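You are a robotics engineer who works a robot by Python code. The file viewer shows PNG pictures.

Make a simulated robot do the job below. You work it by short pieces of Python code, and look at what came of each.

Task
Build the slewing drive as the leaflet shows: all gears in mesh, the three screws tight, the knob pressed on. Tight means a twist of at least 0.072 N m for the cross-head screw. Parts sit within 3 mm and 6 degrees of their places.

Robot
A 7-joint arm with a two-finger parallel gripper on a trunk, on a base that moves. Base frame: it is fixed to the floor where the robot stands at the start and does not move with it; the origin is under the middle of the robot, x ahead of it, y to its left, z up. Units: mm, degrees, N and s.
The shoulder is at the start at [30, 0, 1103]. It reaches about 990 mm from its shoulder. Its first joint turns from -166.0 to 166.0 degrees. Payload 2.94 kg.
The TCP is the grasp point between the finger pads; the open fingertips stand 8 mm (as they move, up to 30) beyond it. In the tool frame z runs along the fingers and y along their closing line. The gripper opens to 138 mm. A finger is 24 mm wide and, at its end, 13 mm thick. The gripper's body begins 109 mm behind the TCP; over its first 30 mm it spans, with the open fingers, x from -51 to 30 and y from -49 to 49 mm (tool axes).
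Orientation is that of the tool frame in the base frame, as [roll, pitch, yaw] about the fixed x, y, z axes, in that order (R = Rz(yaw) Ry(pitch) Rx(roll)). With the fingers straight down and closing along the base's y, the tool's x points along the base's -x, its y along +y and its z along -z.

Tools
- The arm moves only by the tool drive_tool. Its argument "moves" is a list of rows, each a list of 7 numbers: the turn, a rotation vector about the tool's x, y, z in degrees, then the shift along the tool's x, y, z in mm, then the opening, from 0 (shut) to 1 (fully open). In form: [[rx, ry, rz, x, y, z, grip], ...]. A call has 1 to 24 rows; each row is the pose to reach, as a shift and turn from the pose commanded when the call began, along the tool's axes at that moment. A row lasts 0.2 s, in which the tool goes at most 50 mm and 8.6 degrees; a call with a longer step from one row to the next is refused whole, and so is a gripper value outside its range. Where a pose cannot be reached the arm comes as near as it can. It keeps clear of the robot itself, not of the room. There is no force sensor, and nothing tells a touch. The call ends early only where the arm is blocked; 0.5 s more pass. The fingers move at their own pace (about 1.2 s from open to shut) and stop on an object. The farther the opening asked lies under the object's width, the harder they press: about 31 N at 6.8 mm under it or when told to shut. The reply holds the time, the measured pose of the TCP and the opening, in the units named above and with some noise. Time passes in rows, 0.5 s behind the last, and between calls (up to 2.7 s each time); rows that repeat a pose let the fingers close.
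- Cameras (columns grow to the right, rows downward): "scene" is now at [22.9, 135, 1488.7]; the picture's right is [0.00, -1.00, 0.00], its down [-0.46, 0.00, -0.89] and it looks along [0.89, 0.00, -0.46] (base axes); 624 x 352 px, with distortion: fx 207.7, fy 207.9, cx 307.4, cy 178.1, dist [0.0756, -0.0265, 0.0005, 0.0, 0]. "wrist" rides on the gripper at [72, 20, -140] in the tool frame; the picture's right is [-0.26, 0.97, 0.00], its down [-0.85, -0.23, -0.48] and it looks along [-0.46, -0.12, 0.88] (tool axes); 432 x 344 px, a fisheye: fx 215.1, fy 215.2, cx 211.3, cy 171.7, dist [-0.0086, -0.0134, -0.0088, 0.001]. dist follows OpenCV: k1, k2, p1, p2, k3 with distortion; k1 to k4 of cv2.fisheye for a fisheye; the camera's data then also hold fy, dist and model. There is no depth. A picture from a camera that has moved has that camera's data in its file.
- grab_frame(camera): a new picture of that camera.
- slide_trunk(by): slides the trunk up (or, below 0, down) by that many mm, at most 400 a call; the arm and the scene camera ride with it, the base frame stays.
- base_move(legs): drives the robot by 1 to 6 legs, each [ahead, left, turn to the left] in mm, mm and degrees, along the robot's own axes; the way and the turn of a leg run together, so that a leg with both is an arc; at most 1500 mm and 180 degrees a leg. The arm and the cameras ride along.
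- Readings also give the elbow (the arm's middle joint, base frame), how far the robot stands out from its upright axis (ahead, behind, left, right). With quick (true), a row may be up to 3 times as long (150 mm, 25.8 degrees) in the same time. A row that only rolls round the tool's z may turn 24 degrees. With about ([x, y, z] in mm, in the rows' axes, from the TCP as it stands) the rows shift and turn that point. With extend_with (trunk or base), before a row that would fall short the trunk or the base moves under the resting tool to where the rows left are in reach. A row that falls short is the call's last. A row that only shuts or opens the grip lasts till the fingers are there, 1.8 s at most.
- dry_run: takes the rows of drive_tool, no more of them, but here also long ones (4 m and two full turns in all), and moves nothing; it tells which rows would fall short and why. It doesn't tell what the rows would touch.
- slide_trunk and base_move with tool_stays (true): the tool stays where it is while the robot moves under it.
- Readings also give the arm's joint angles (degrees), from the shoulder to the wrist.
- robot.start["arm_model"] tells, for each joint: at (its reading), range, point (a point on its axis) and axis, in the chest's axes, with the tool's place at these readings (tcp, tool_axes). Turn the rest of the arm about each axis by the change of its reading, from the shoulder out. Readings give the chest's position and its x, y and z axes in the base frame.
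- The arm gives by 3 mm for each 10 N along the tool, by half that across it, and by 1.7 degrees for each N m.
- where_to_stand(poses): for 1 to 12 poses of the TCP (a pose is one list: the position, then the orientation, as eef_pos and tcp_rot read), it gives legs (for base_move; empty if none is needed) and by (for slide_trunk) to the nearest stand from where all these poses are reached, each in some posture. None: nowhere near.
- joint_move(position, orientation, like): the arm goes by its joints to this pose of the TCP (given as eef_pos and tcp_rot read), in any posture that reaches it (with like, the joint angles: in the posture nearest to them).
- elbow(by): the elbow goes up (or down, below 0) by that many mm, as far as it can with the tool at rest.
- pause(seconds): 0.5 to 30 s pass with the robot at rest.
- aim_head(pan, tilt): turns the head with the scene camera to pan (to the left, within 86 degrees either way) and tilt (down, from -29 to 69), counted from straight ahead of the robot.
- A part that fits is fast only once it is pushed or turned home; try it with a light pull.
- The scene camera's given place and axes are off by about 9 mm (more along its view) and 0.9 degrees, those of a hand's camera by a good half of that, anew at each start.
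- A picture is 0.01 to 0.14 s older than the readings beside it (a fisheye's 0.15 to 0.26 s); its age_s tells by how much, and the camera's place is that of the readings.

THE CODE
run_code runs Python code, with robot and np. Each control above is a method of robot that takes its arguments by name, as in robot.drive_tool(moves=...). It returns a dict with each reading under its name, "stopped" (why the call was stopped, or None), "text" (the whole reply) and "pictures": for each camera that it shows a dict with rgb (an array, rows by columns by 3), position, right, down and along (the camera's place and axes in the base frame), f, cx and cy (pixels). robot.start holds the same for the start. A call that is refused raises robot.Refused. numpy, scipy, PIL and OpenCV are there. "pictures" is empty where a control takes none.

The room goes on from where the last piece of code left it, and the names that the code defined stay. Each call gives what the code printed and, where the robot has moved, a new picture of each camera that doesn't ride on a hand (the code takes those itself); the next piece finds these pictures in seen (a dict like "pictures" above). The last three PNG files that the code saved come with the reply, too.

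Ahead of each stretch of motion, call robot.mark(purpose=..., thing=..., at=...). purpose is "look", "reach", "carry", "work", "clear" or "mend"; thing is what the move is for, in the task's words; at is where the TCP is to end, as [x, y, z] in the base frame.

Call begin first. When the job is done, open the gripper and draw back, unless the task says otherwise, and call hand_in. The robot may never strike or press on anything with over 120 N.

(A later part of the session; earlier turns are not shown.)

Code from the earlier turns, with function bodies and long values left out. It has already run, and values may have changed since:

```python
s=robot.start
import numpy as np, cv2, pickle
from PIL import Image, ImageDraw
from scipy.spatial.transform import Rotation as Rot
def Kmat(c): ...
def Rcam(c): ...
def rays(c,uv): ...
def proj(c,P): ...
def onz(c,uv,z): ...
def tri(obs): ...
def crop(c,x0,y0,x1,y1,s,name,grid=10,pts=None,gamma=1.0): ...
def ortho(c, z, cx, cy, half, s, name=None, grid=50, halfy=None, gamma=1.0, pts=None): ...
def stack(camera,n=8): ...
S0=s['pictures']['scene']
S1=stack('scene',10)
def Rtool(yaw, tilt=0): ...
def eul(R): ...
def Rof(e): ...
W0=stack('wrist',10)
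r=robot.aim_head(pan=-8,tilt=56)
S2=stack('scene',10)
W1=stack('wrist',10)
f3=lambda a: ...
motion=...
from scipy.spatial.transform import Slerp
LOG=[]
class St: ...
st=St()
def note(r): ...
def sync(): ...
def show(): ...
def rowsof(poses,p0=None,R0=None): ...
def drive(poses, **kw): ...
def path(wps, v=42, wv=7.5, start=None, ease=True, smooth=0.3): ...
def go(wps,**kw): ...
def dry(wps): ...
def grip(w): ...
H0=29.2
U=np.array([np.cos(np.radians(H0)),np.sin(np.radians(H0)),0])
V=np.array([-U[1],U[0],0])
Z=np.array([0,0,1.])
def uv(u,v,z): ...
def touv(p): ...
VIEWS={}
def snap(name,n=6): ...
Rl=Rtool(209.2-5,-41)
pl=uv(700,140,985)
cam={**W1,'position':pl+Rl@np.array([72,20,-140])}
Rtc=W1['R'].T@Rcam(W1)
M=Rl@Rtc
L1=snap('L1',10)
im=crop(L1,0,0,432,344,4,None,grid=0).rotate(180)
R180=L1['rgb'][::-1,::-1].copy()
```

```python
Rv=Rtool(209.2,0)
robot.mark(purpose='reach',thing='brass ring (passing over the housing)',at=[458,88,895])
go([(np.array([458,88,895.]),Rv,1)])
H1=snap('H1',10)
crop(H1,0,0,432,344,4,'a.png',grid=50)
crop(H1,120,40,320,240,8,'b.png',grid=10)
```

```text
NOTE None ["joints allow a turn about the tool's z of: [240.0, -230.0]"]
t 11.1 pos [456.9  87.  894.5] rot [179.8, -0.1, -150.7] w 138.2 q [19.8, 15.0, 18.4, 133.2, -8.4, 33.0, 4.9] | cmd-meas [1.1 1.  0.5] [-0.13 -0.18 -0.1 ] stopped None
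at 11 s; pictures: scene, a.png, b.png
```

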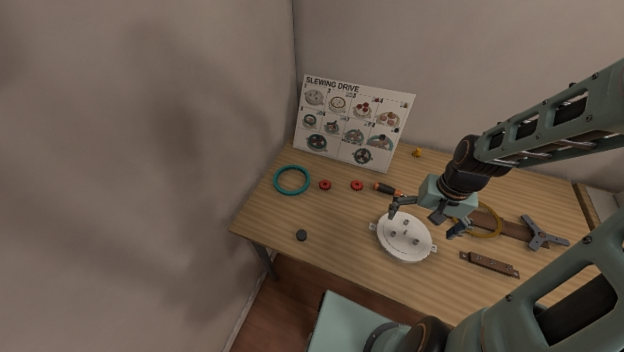

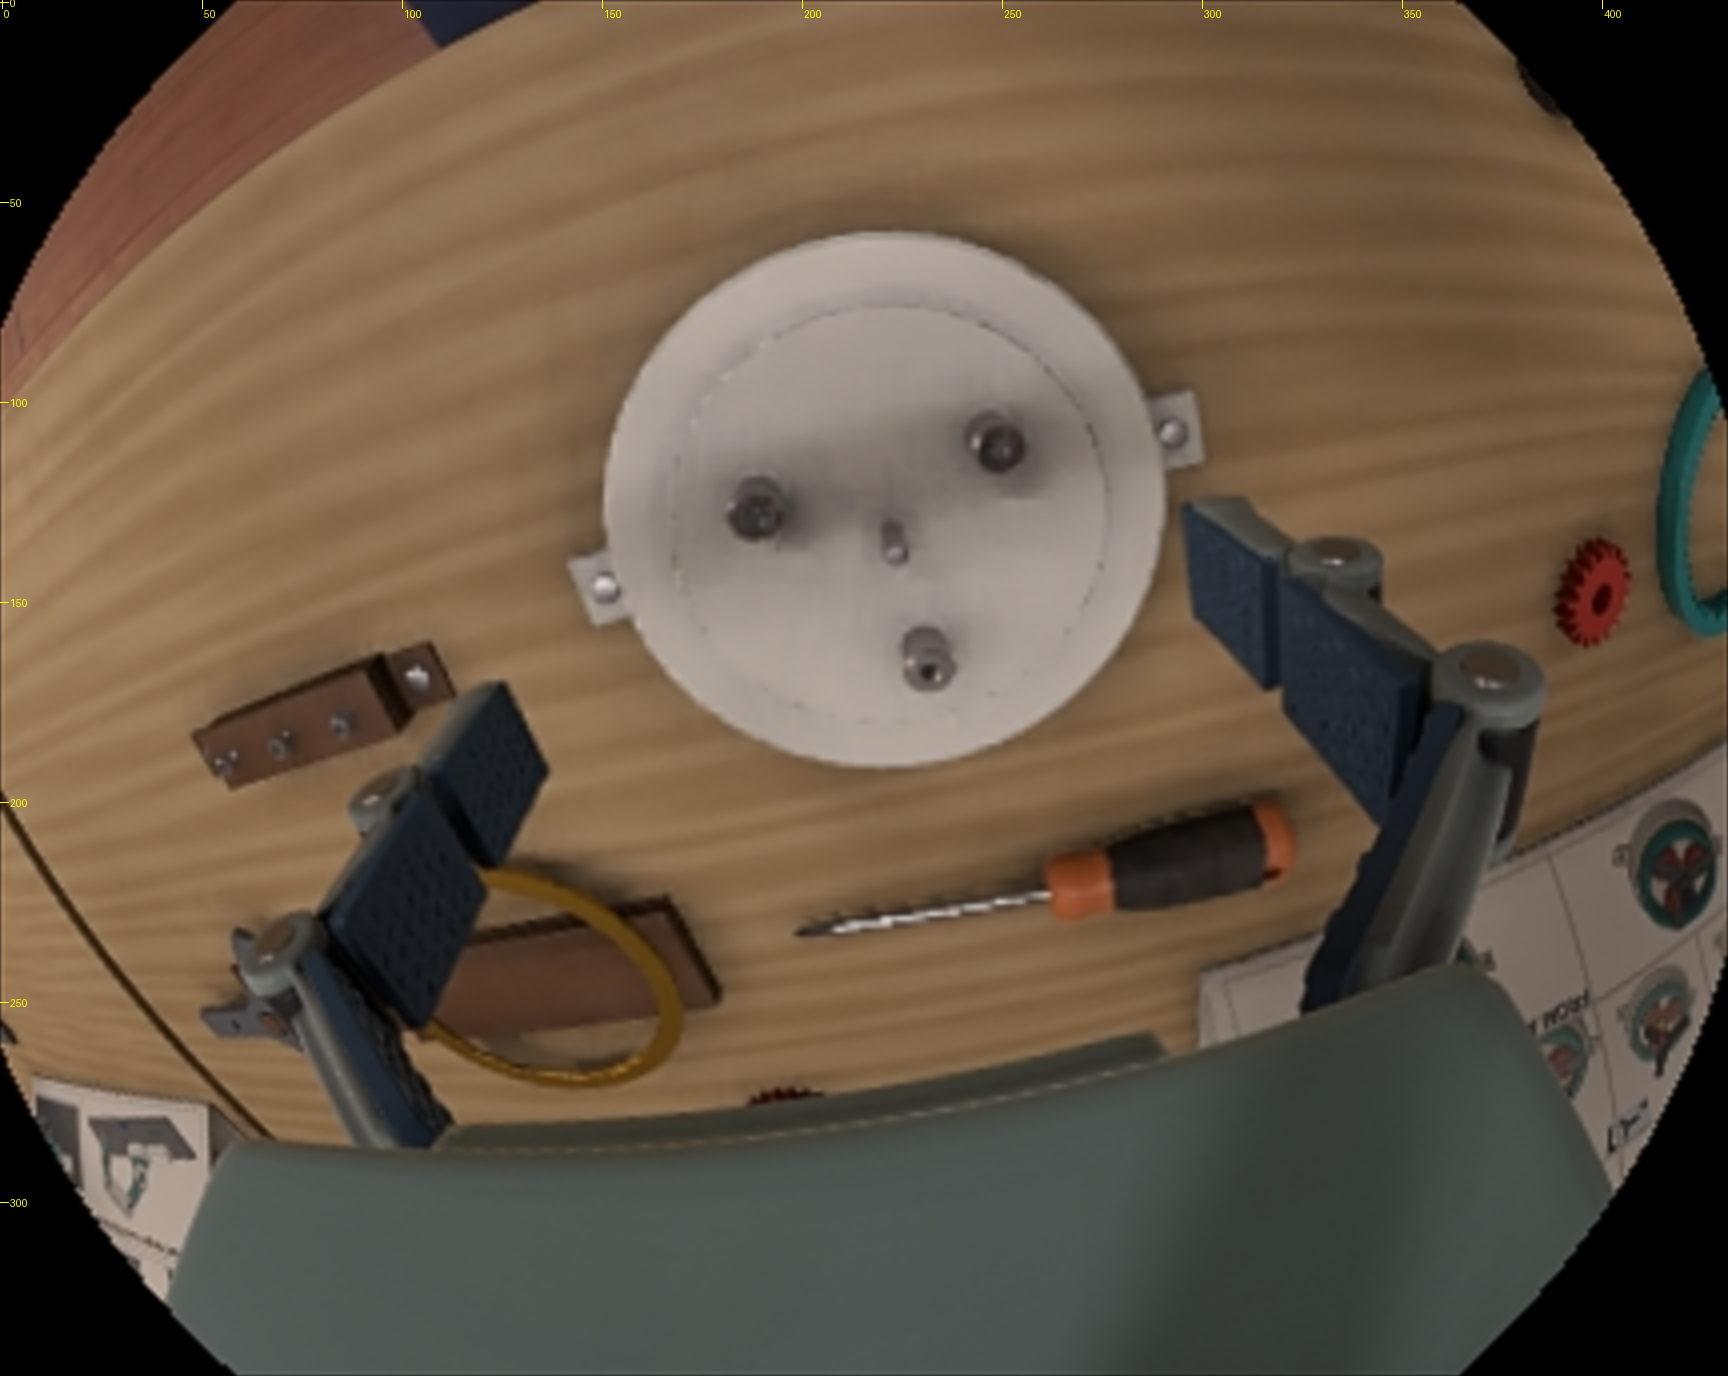

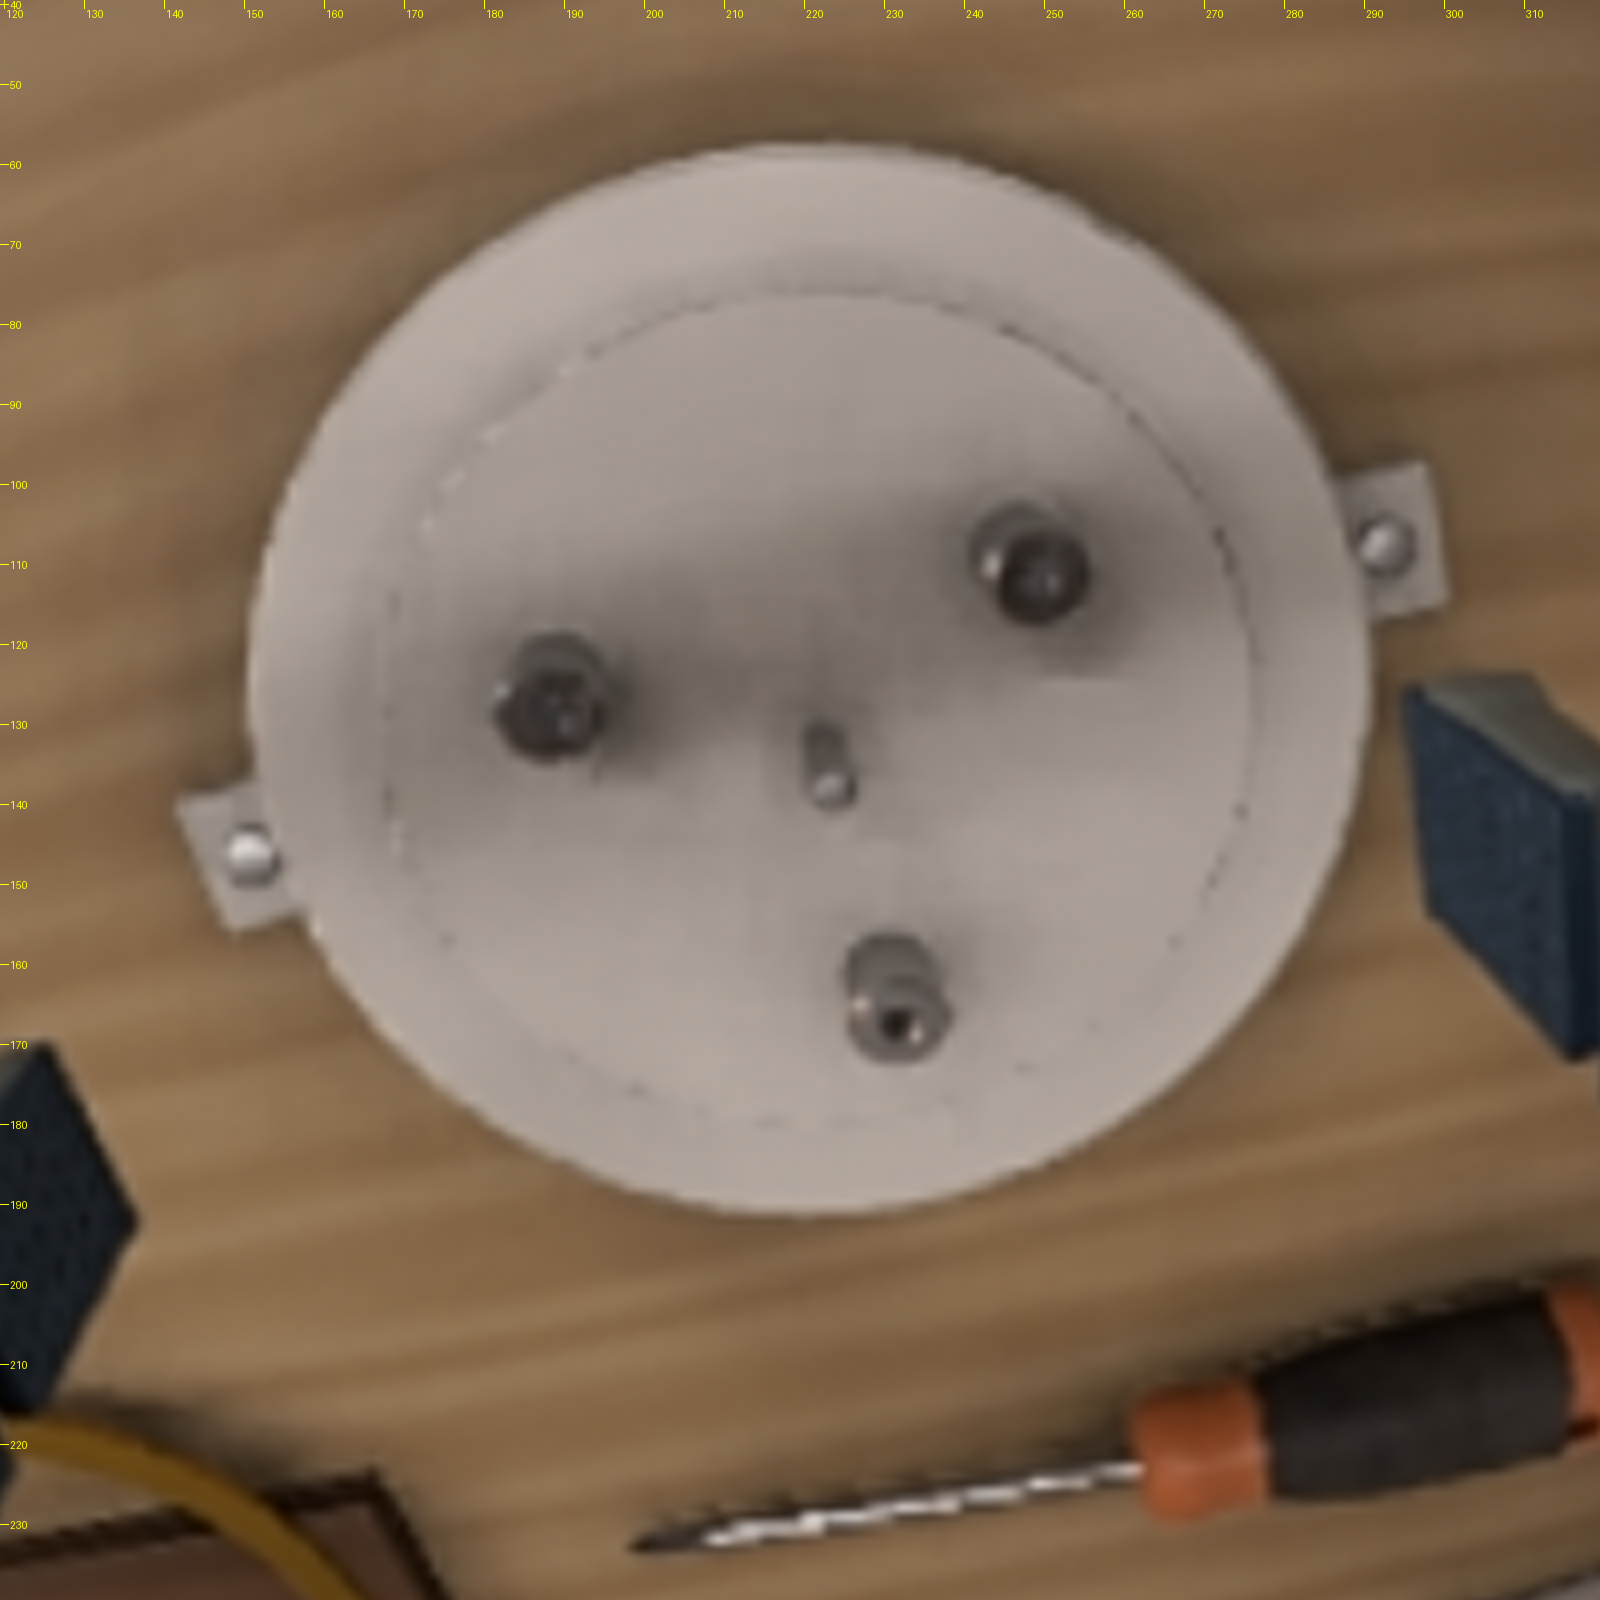

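```python
for k,c in VIEWS.items(): print(k,c['R'].T@(c['position']-c['p']), np.degrees(Rot.from_matrix(Rtc.T@c['R'].T@Rcam(c)).as_rotvec()))
f4=lambda a:(np.array(a)+.5)/4-.5
print('bolt L',tri([(H1,f4((417,678))),(W1,f3((687,424))),(W0,f3((882,567)))]))
print('ear R',tri([(H1,f4((604,588))),(W1,f3((794,382)))]))
print('ear L',tri([(H1,f4((1173,432))),(W0,f3((1101,354)))]))
print('pin R',tri([(H1,f4((755,512))),(W1,f3((882,349)))]))
print('pin L',tri([(H1,f4((1000,447))),(W1,f3((970,333))),(W0,f3((1073,400)))]))
for z in (795,805,815): print(z,onz(W1,f3([(605,600),(778,598),(692,530),(692,668)]),z).mean(0), onz(H1,f4([(678,1015)]),z))
ortho(W1,805,685,-15,120,6,'a.png',grid=20)
ortho(H1,805,685,-15,120,6,'b.png',grid=20)
```

```text
W1 [  73.5    20.12 -139.69] [-0.  0.  0.]
W0 [  73.74   20.41 -138.86] [-0.18  0.09 -0.15]
L1 [  73.81   21.23 -138.45] [-0.19  0.08  0.  ]
H1 [  71.34   21.12 -140.  ] [-0.11 -0.06 -0.06]
bolt L (array([547.85, -49.24, 780.79]), [array([ 0.45, -1.84]), array([0.77, 0.22]), array([-0.43,  1.16])])
ear R (array([499.51,  16.45, 778.44]), [array([-0.26, -1.46]), array([0.14, 0.89])])
ear L (array([403.97, 187.88, 765.87]), [array([ 1.79, -0.89]), array([-0.59,  0.76])])
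pin R (array([453.93,  60.85, 805.56]), [array([-0.33, -2.45]), array([0.14, 1.33])])
pin L (array([419.  , 121.64, 808.87]), [array([ 0.8 , -1.96]), array([0.7 , 0.75]), array([-0.78,  0.58])])
795 [687.43  -7.33 795.  ] [[682.64  69.54 795.  ]]
805 [680.64 -10.13 805.  ] [[670.22  69.57 805.  ]]
815 [673.86 -12.93 815.  ] [[657.79  69.59 815.  ]]
at 11 s; pictures: a.png, b.png
```

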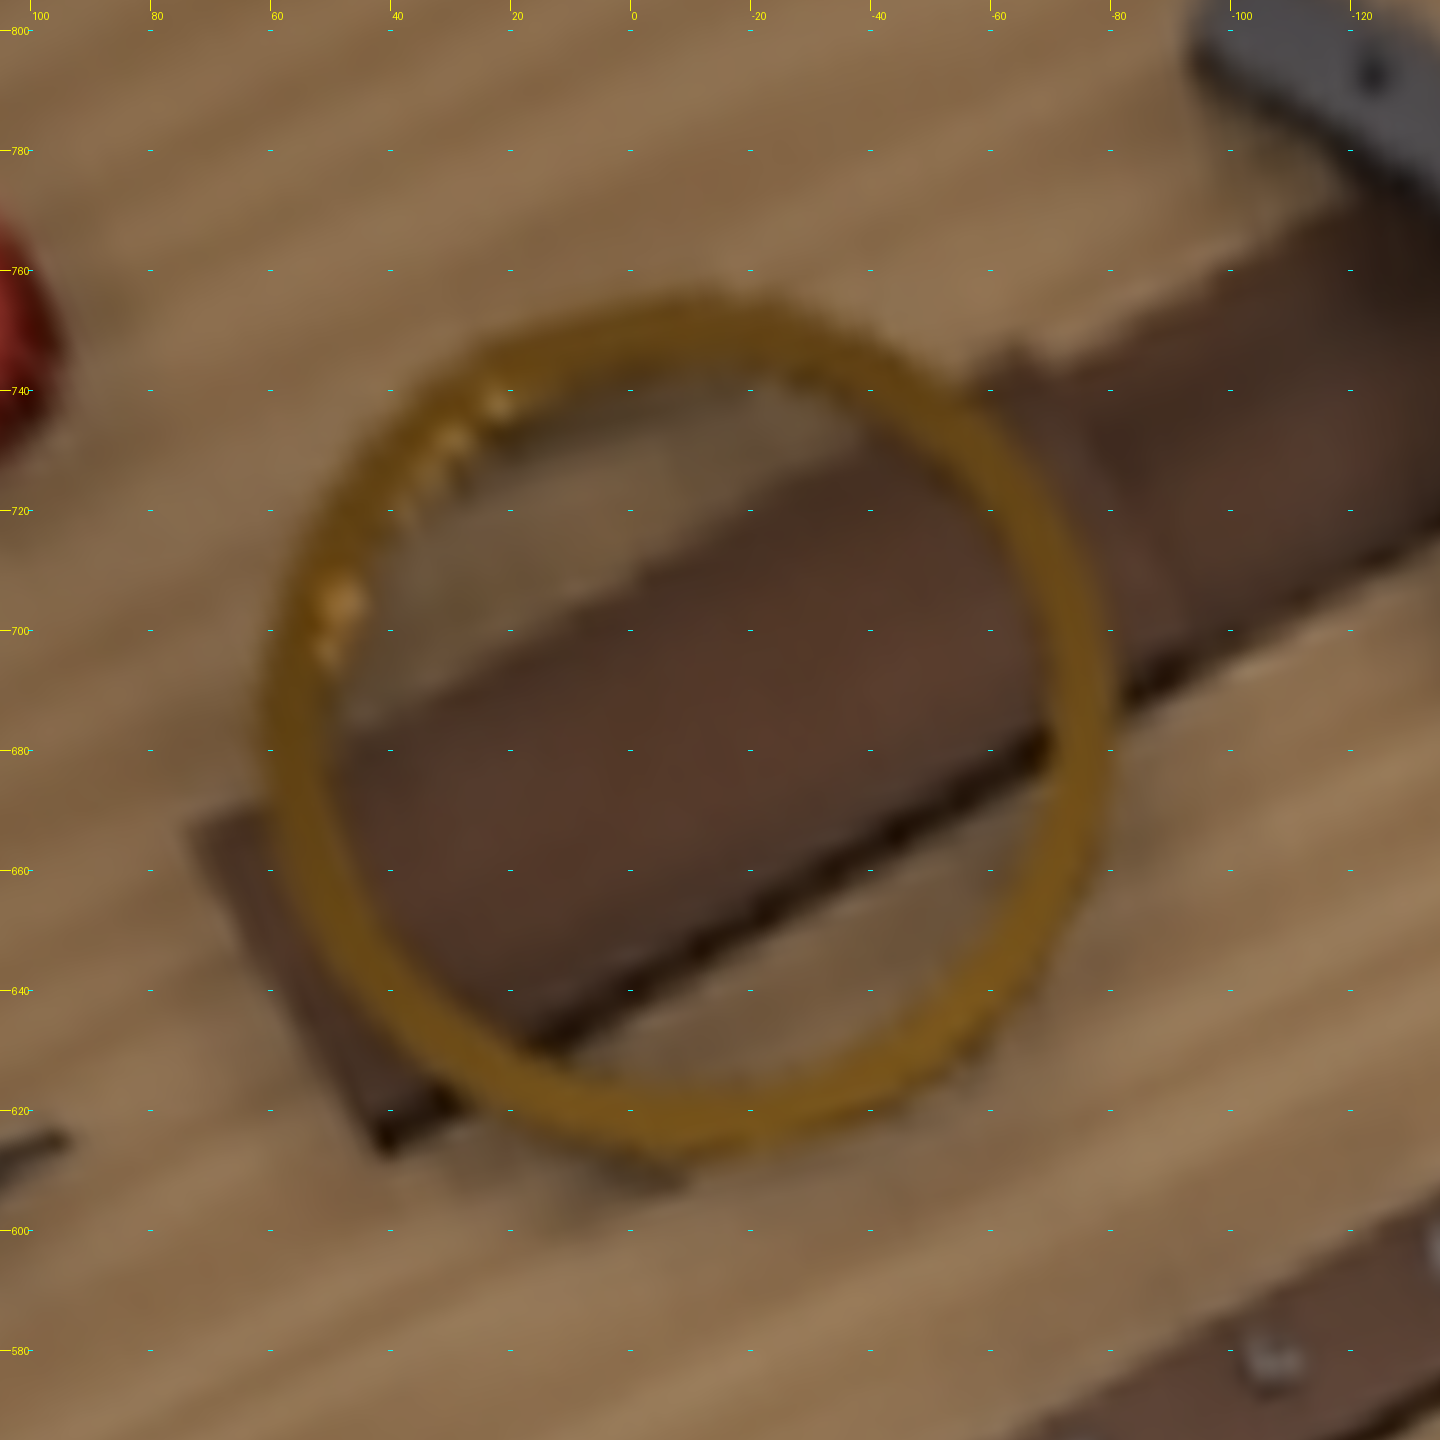

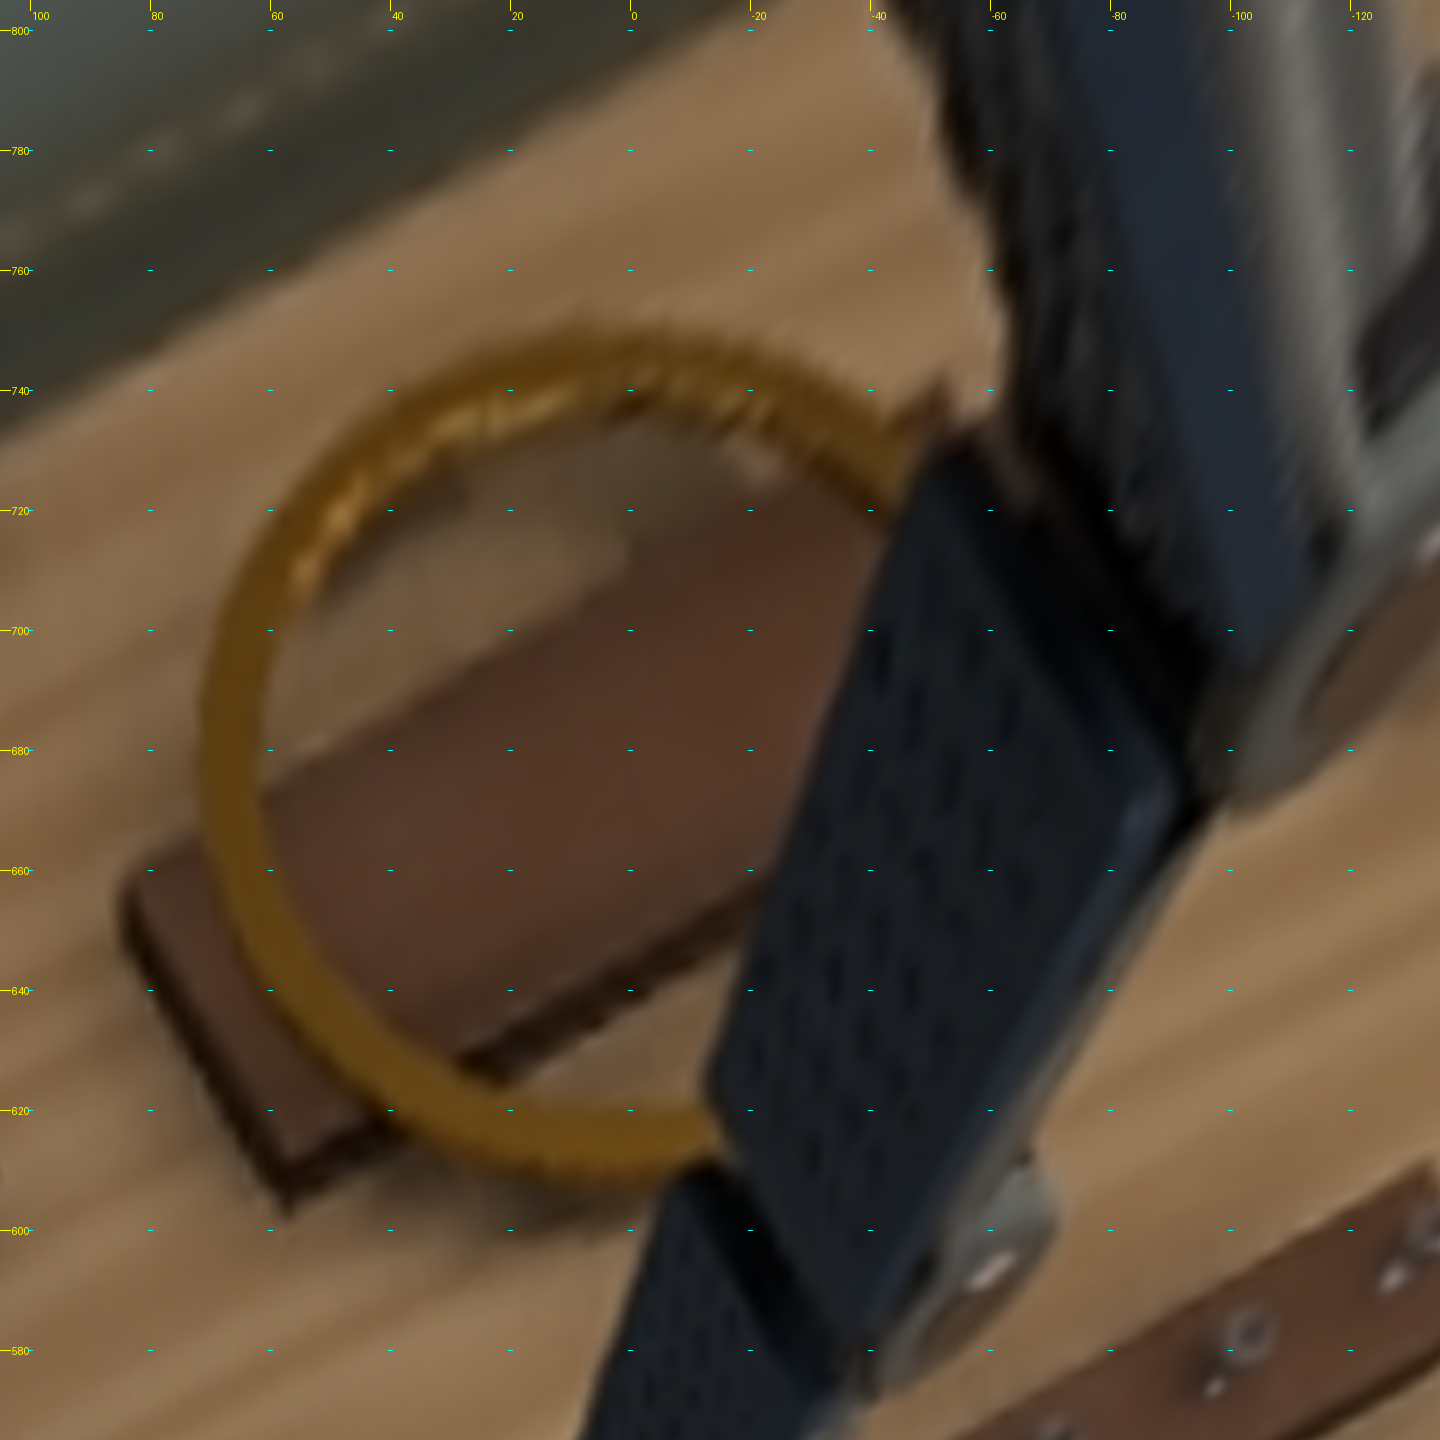

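```python
robot.mark(purpose='reach',thing='brass ring',at=[655,54,825])
go([(np.array([655,54,875.]),Rv,grip(28))],v=36)
B1=snap('B1',10)
crop(B1,0,0,432,344,4,'a.png',grid=50)
crop(B1,70,70,290,250,7,'b.png',grid=10)
```

```text
NOTE None ["joints allow a turn about the tool's z of: [230.0, -200.0]"]
t 13.1 pos [654.9  52.5 875.7] rot [179.9, -0.4, -150.6] w 28.4 q [27.4, 37.8, 15.2, 98.1, -12.9, 46.3, -6.5] | cmd-meas [ 0.1  1.5 -0.7] [ 0.11 -0.4  -0.2 ] stopped None
at 13 s; pictures: scene, a.png, b.png
```

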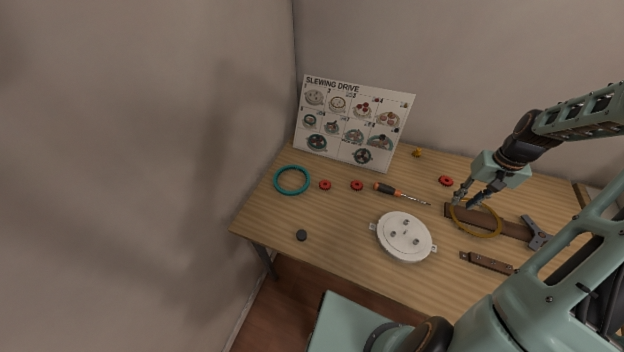

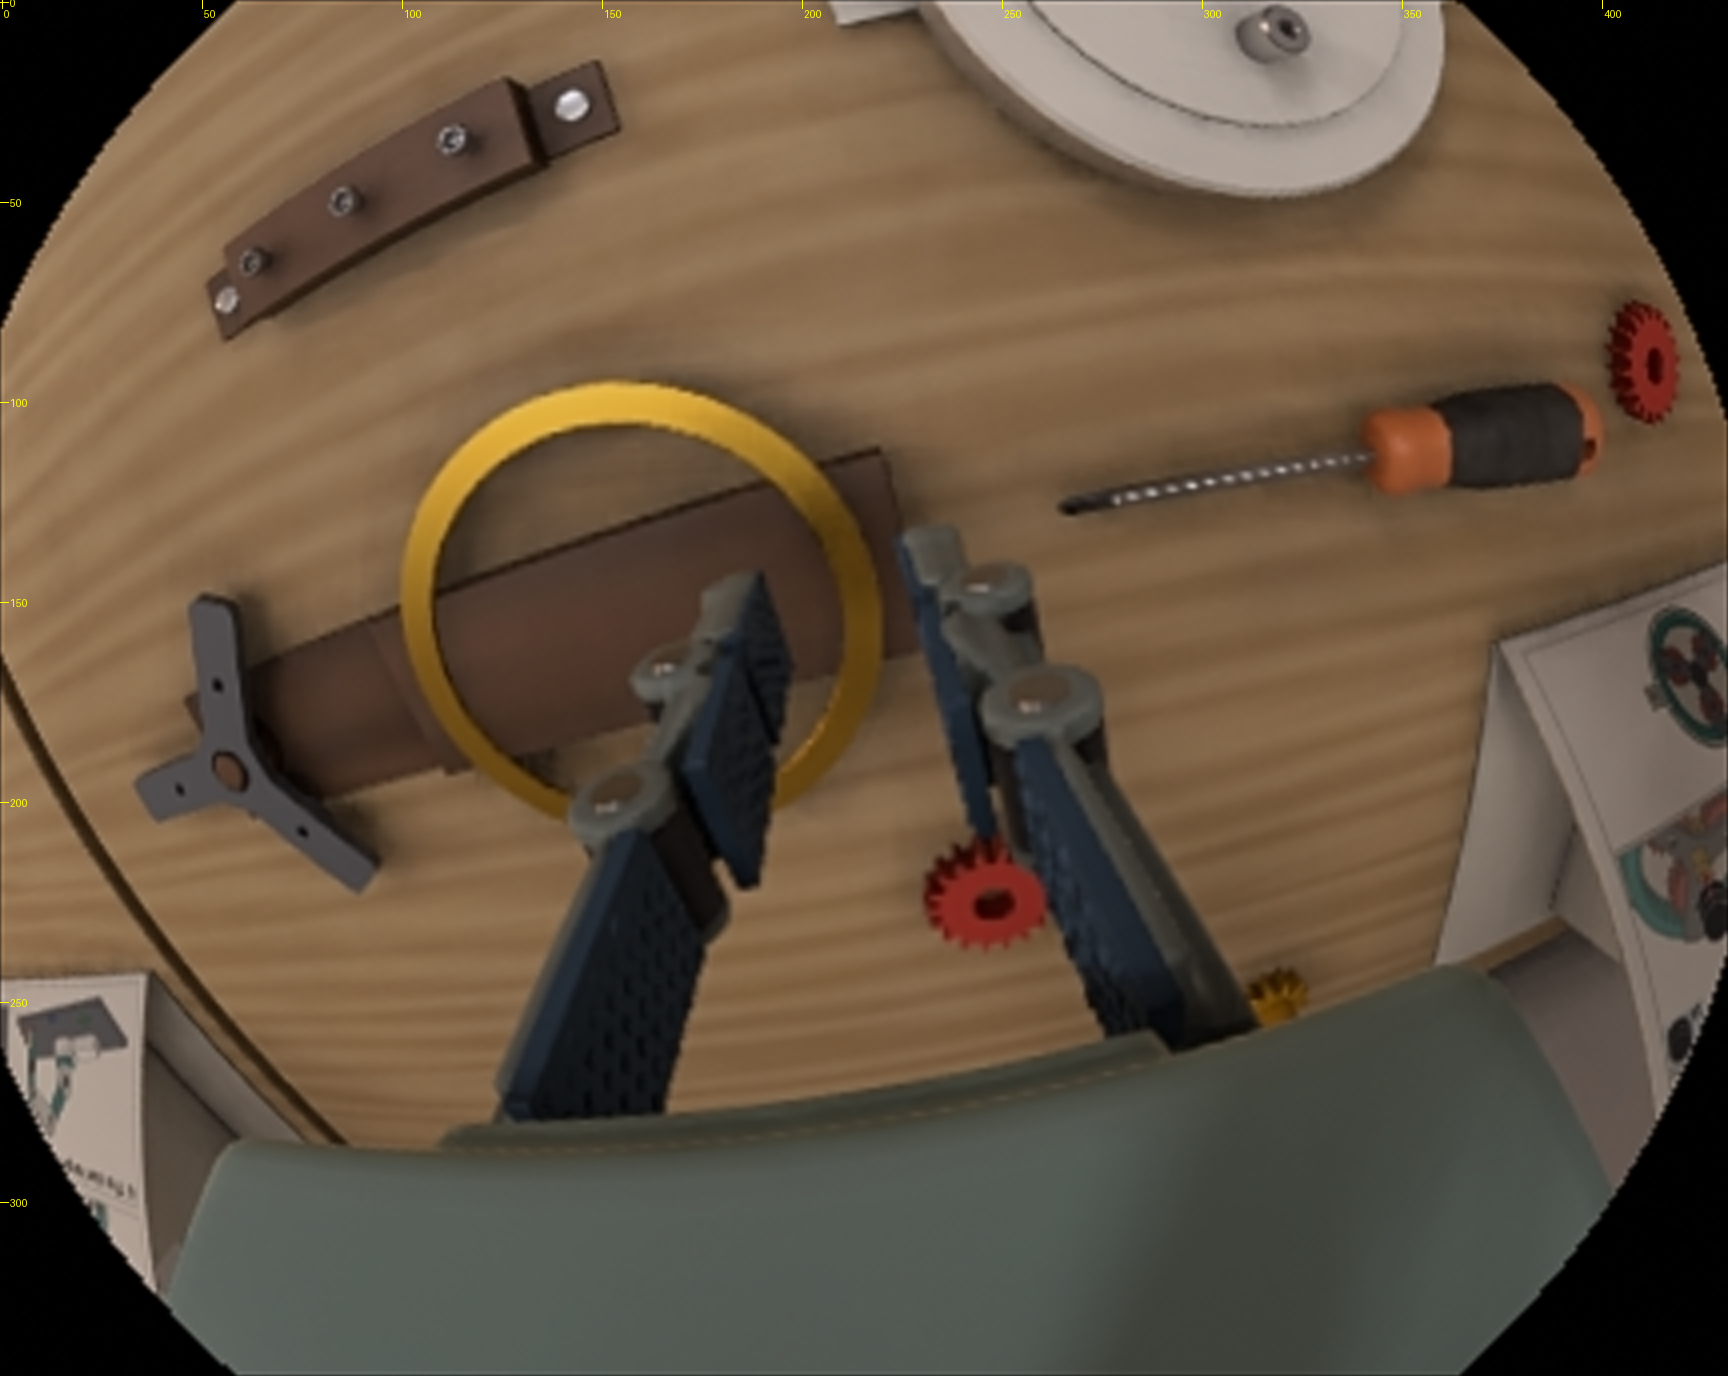

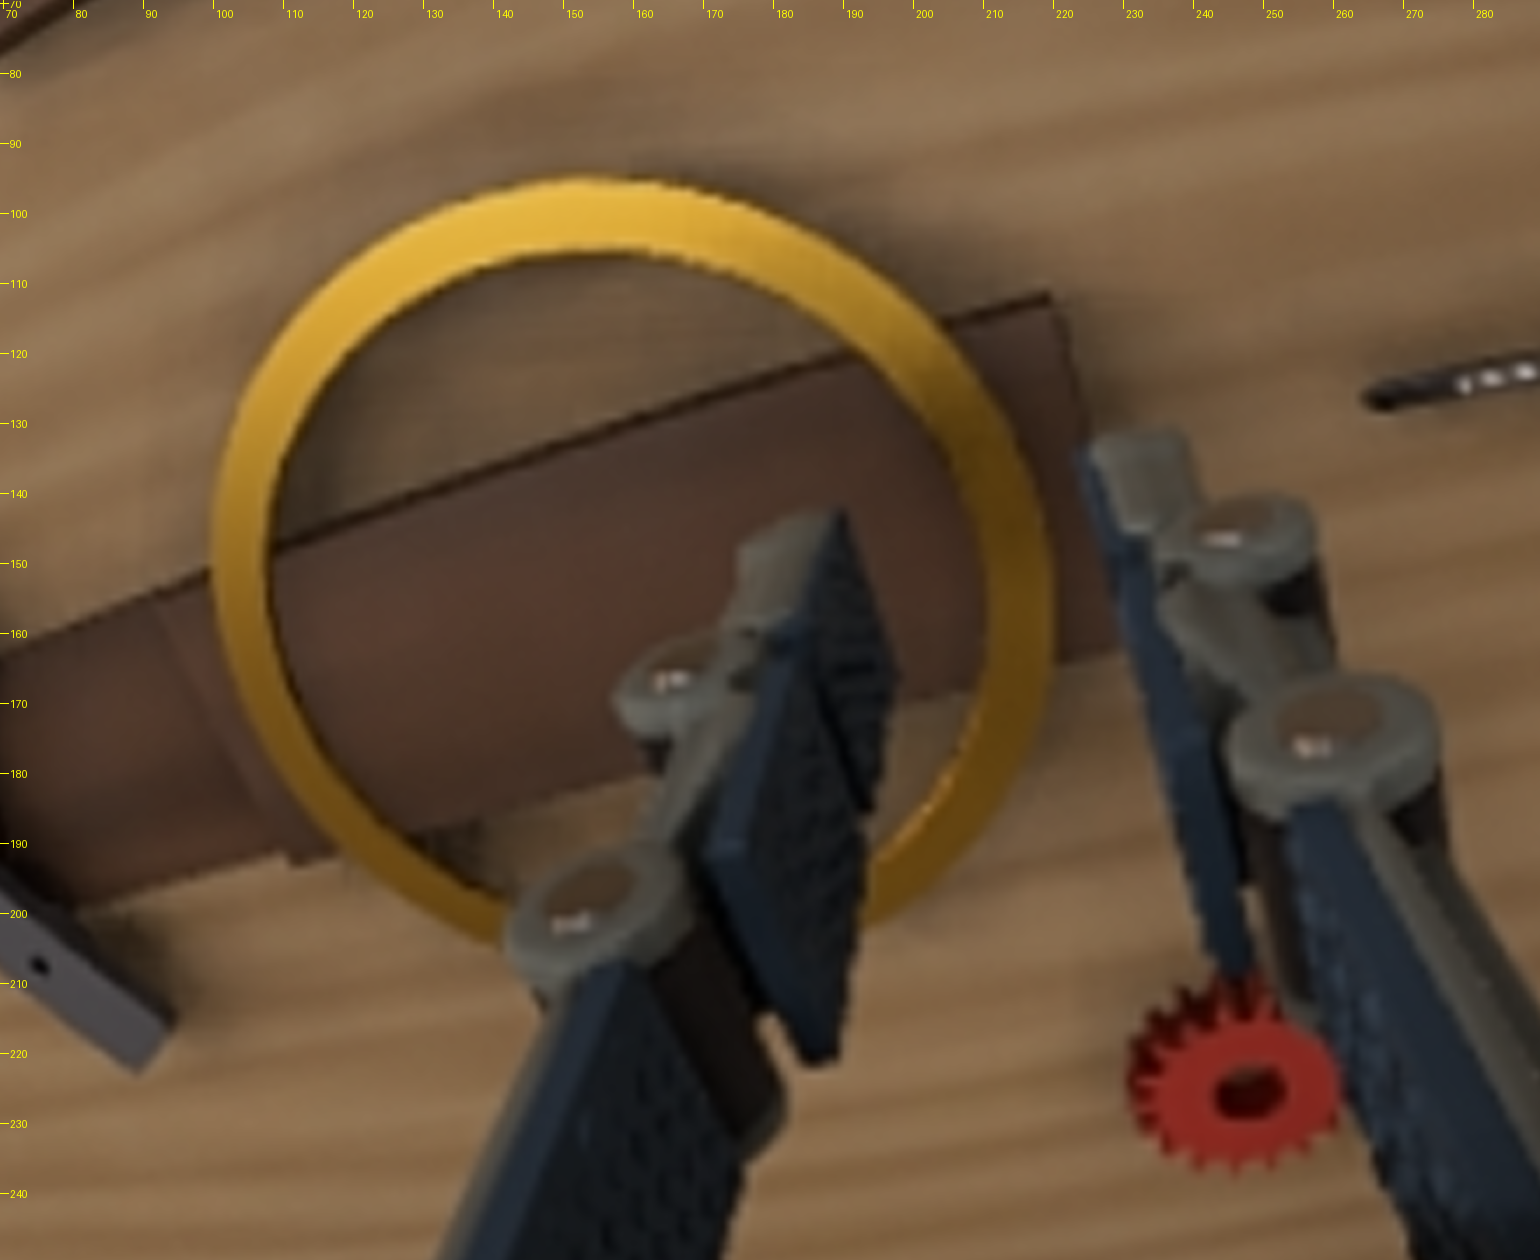

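```python
def montage(items,half=14,s=10,name='a.png',cols=6,gamma=0.75):
    # items: (label,cam,(u,v))
    W=int(2*half*s); n=len(items); rows=-(-n//cols)
    out=Image.new('RGB',(cols*(W+4),rows*(W+4)))
    for i,(lab,c,(u,v)) in enumerate(items):
        M=np.array([[1/s,0,u-half+0.5/s],[0,1/s,v-half+0.5/s]])
        o=cv2.warpAffine(c['rgb'],M,(W,W),flags=cv2.INTER_CUBIC|cv2.WARP_INVERSE_MAP)
        o=Image.fromarray((255*(o/255.)**gamma).astype(np.uint8)); D=ImageDraw.Draw(o); m=W/2
        for a,b in((-12,-4),(4,12)):
            D.line([m+a,m,m+b,m],fill=(0,255,0)); D.line([m,m+a,m,m+b],fill=(0,255,0))
        D.text((3,3),'%s %.1f,%.1f'%(lab,u,v),fill=(255,255,0))
        out.paste(o,((i%cols)*(W+4),(i//cols)*(W+4)))
    out.save(name)
L=lambda a:np.array([431,343])-f4(a)
OBS={
'boltL':{'W0':f3((882,567)),'W1':f3((687,424)),'H1':f4((417,678)),'B1':f4((571,104))},
'boltR':{'W0':f3((767,654)),'W1':f3((519,470)),'B1':f4((226,300))},
'earR':{'W1':f3((794,382)),'H1':f4((604,588))},
'earL':{'W0':f3((1101,354)),'H1':f4((1173,432))},
'hc1':{'W0':f3((885,552)),'W1':f3((696,405)),'H1':f4((432,642)),'B1':f4((599,59))},
'hc2':{'W0':f3((895,569)),'W1':f3((703,433)),'B1':f4((621,130))},
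'hc3':{'W0':f3((753,650)),'W1':f3((505,459)),'B1':f4((206,285))},
'sc1':{'W1':f3((651,446)),'H1':f4((339,727)),'B1':f4((451,139))},
'sc2':{'W1':f3((600,459)),'H1':f4((277,748)),'B1':f4((342,201))},
'sc3':{'W1':f3((552,472)),'H1':f4((223,768)),'B1':f4((250,262))},
'pinF':{'H1':f4((929,668)),'B1':f4((1289,28))},
'pinR':{'H1':f4((755,512)),'W1':f3((882,349))},
'pinL':{'H1':f4((1000,447)),'W1':f3((970,333)),'W0':f3((1073,400))},
'tip':{'W1':f3((841,560)),'H1':f4((795,934)),'B1':f4((1058,507))},
'spc':{'W0':f3((797,776)),'W1':f3((495,656)),'H1':f4((272,1023)),'B1':f4((229,770))},
'sph1':{'W1':f3((502,623)),'B1':f4((217,685))},
'sph2':{'W1':f3((458,662)),'B1':f4((179,790)),'H1':f4((236,1021))},
'sph3':{'W1':f3((524,677)),'B1':f4((302,831))},
'r3':{'W1':f3((808,690)),'B1':f4((994,905)),'L1':L((1598,800))},
'r2':{'W0':f3((1203,420)),'H1':f4((1602,598)),'B1':f4((1656,366)),'L1':L((1402,1351))},
'lfBR':{'H1':f4((1200,972)),'B1':f4((1494,643)),'L1':L((1418,1046))},
'bd1':{'W0':f3((984,606)),'W1':f3((785,543)),'H1':f4((668,896)),'B1':f4((879,447))},
}
items=[(k+' '+v,VIEWS[v],uvv) for k,o in OBS.items() for v,uvv in o.items()]
print(len(items))
montage(items[:36],half=11,s=11,name='a.png',cols=6); montage(items[36:],half=11,s=11,name='b.png',cols=6)
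```

```text
65
at 13 s; pictures: a.png, b.png
```

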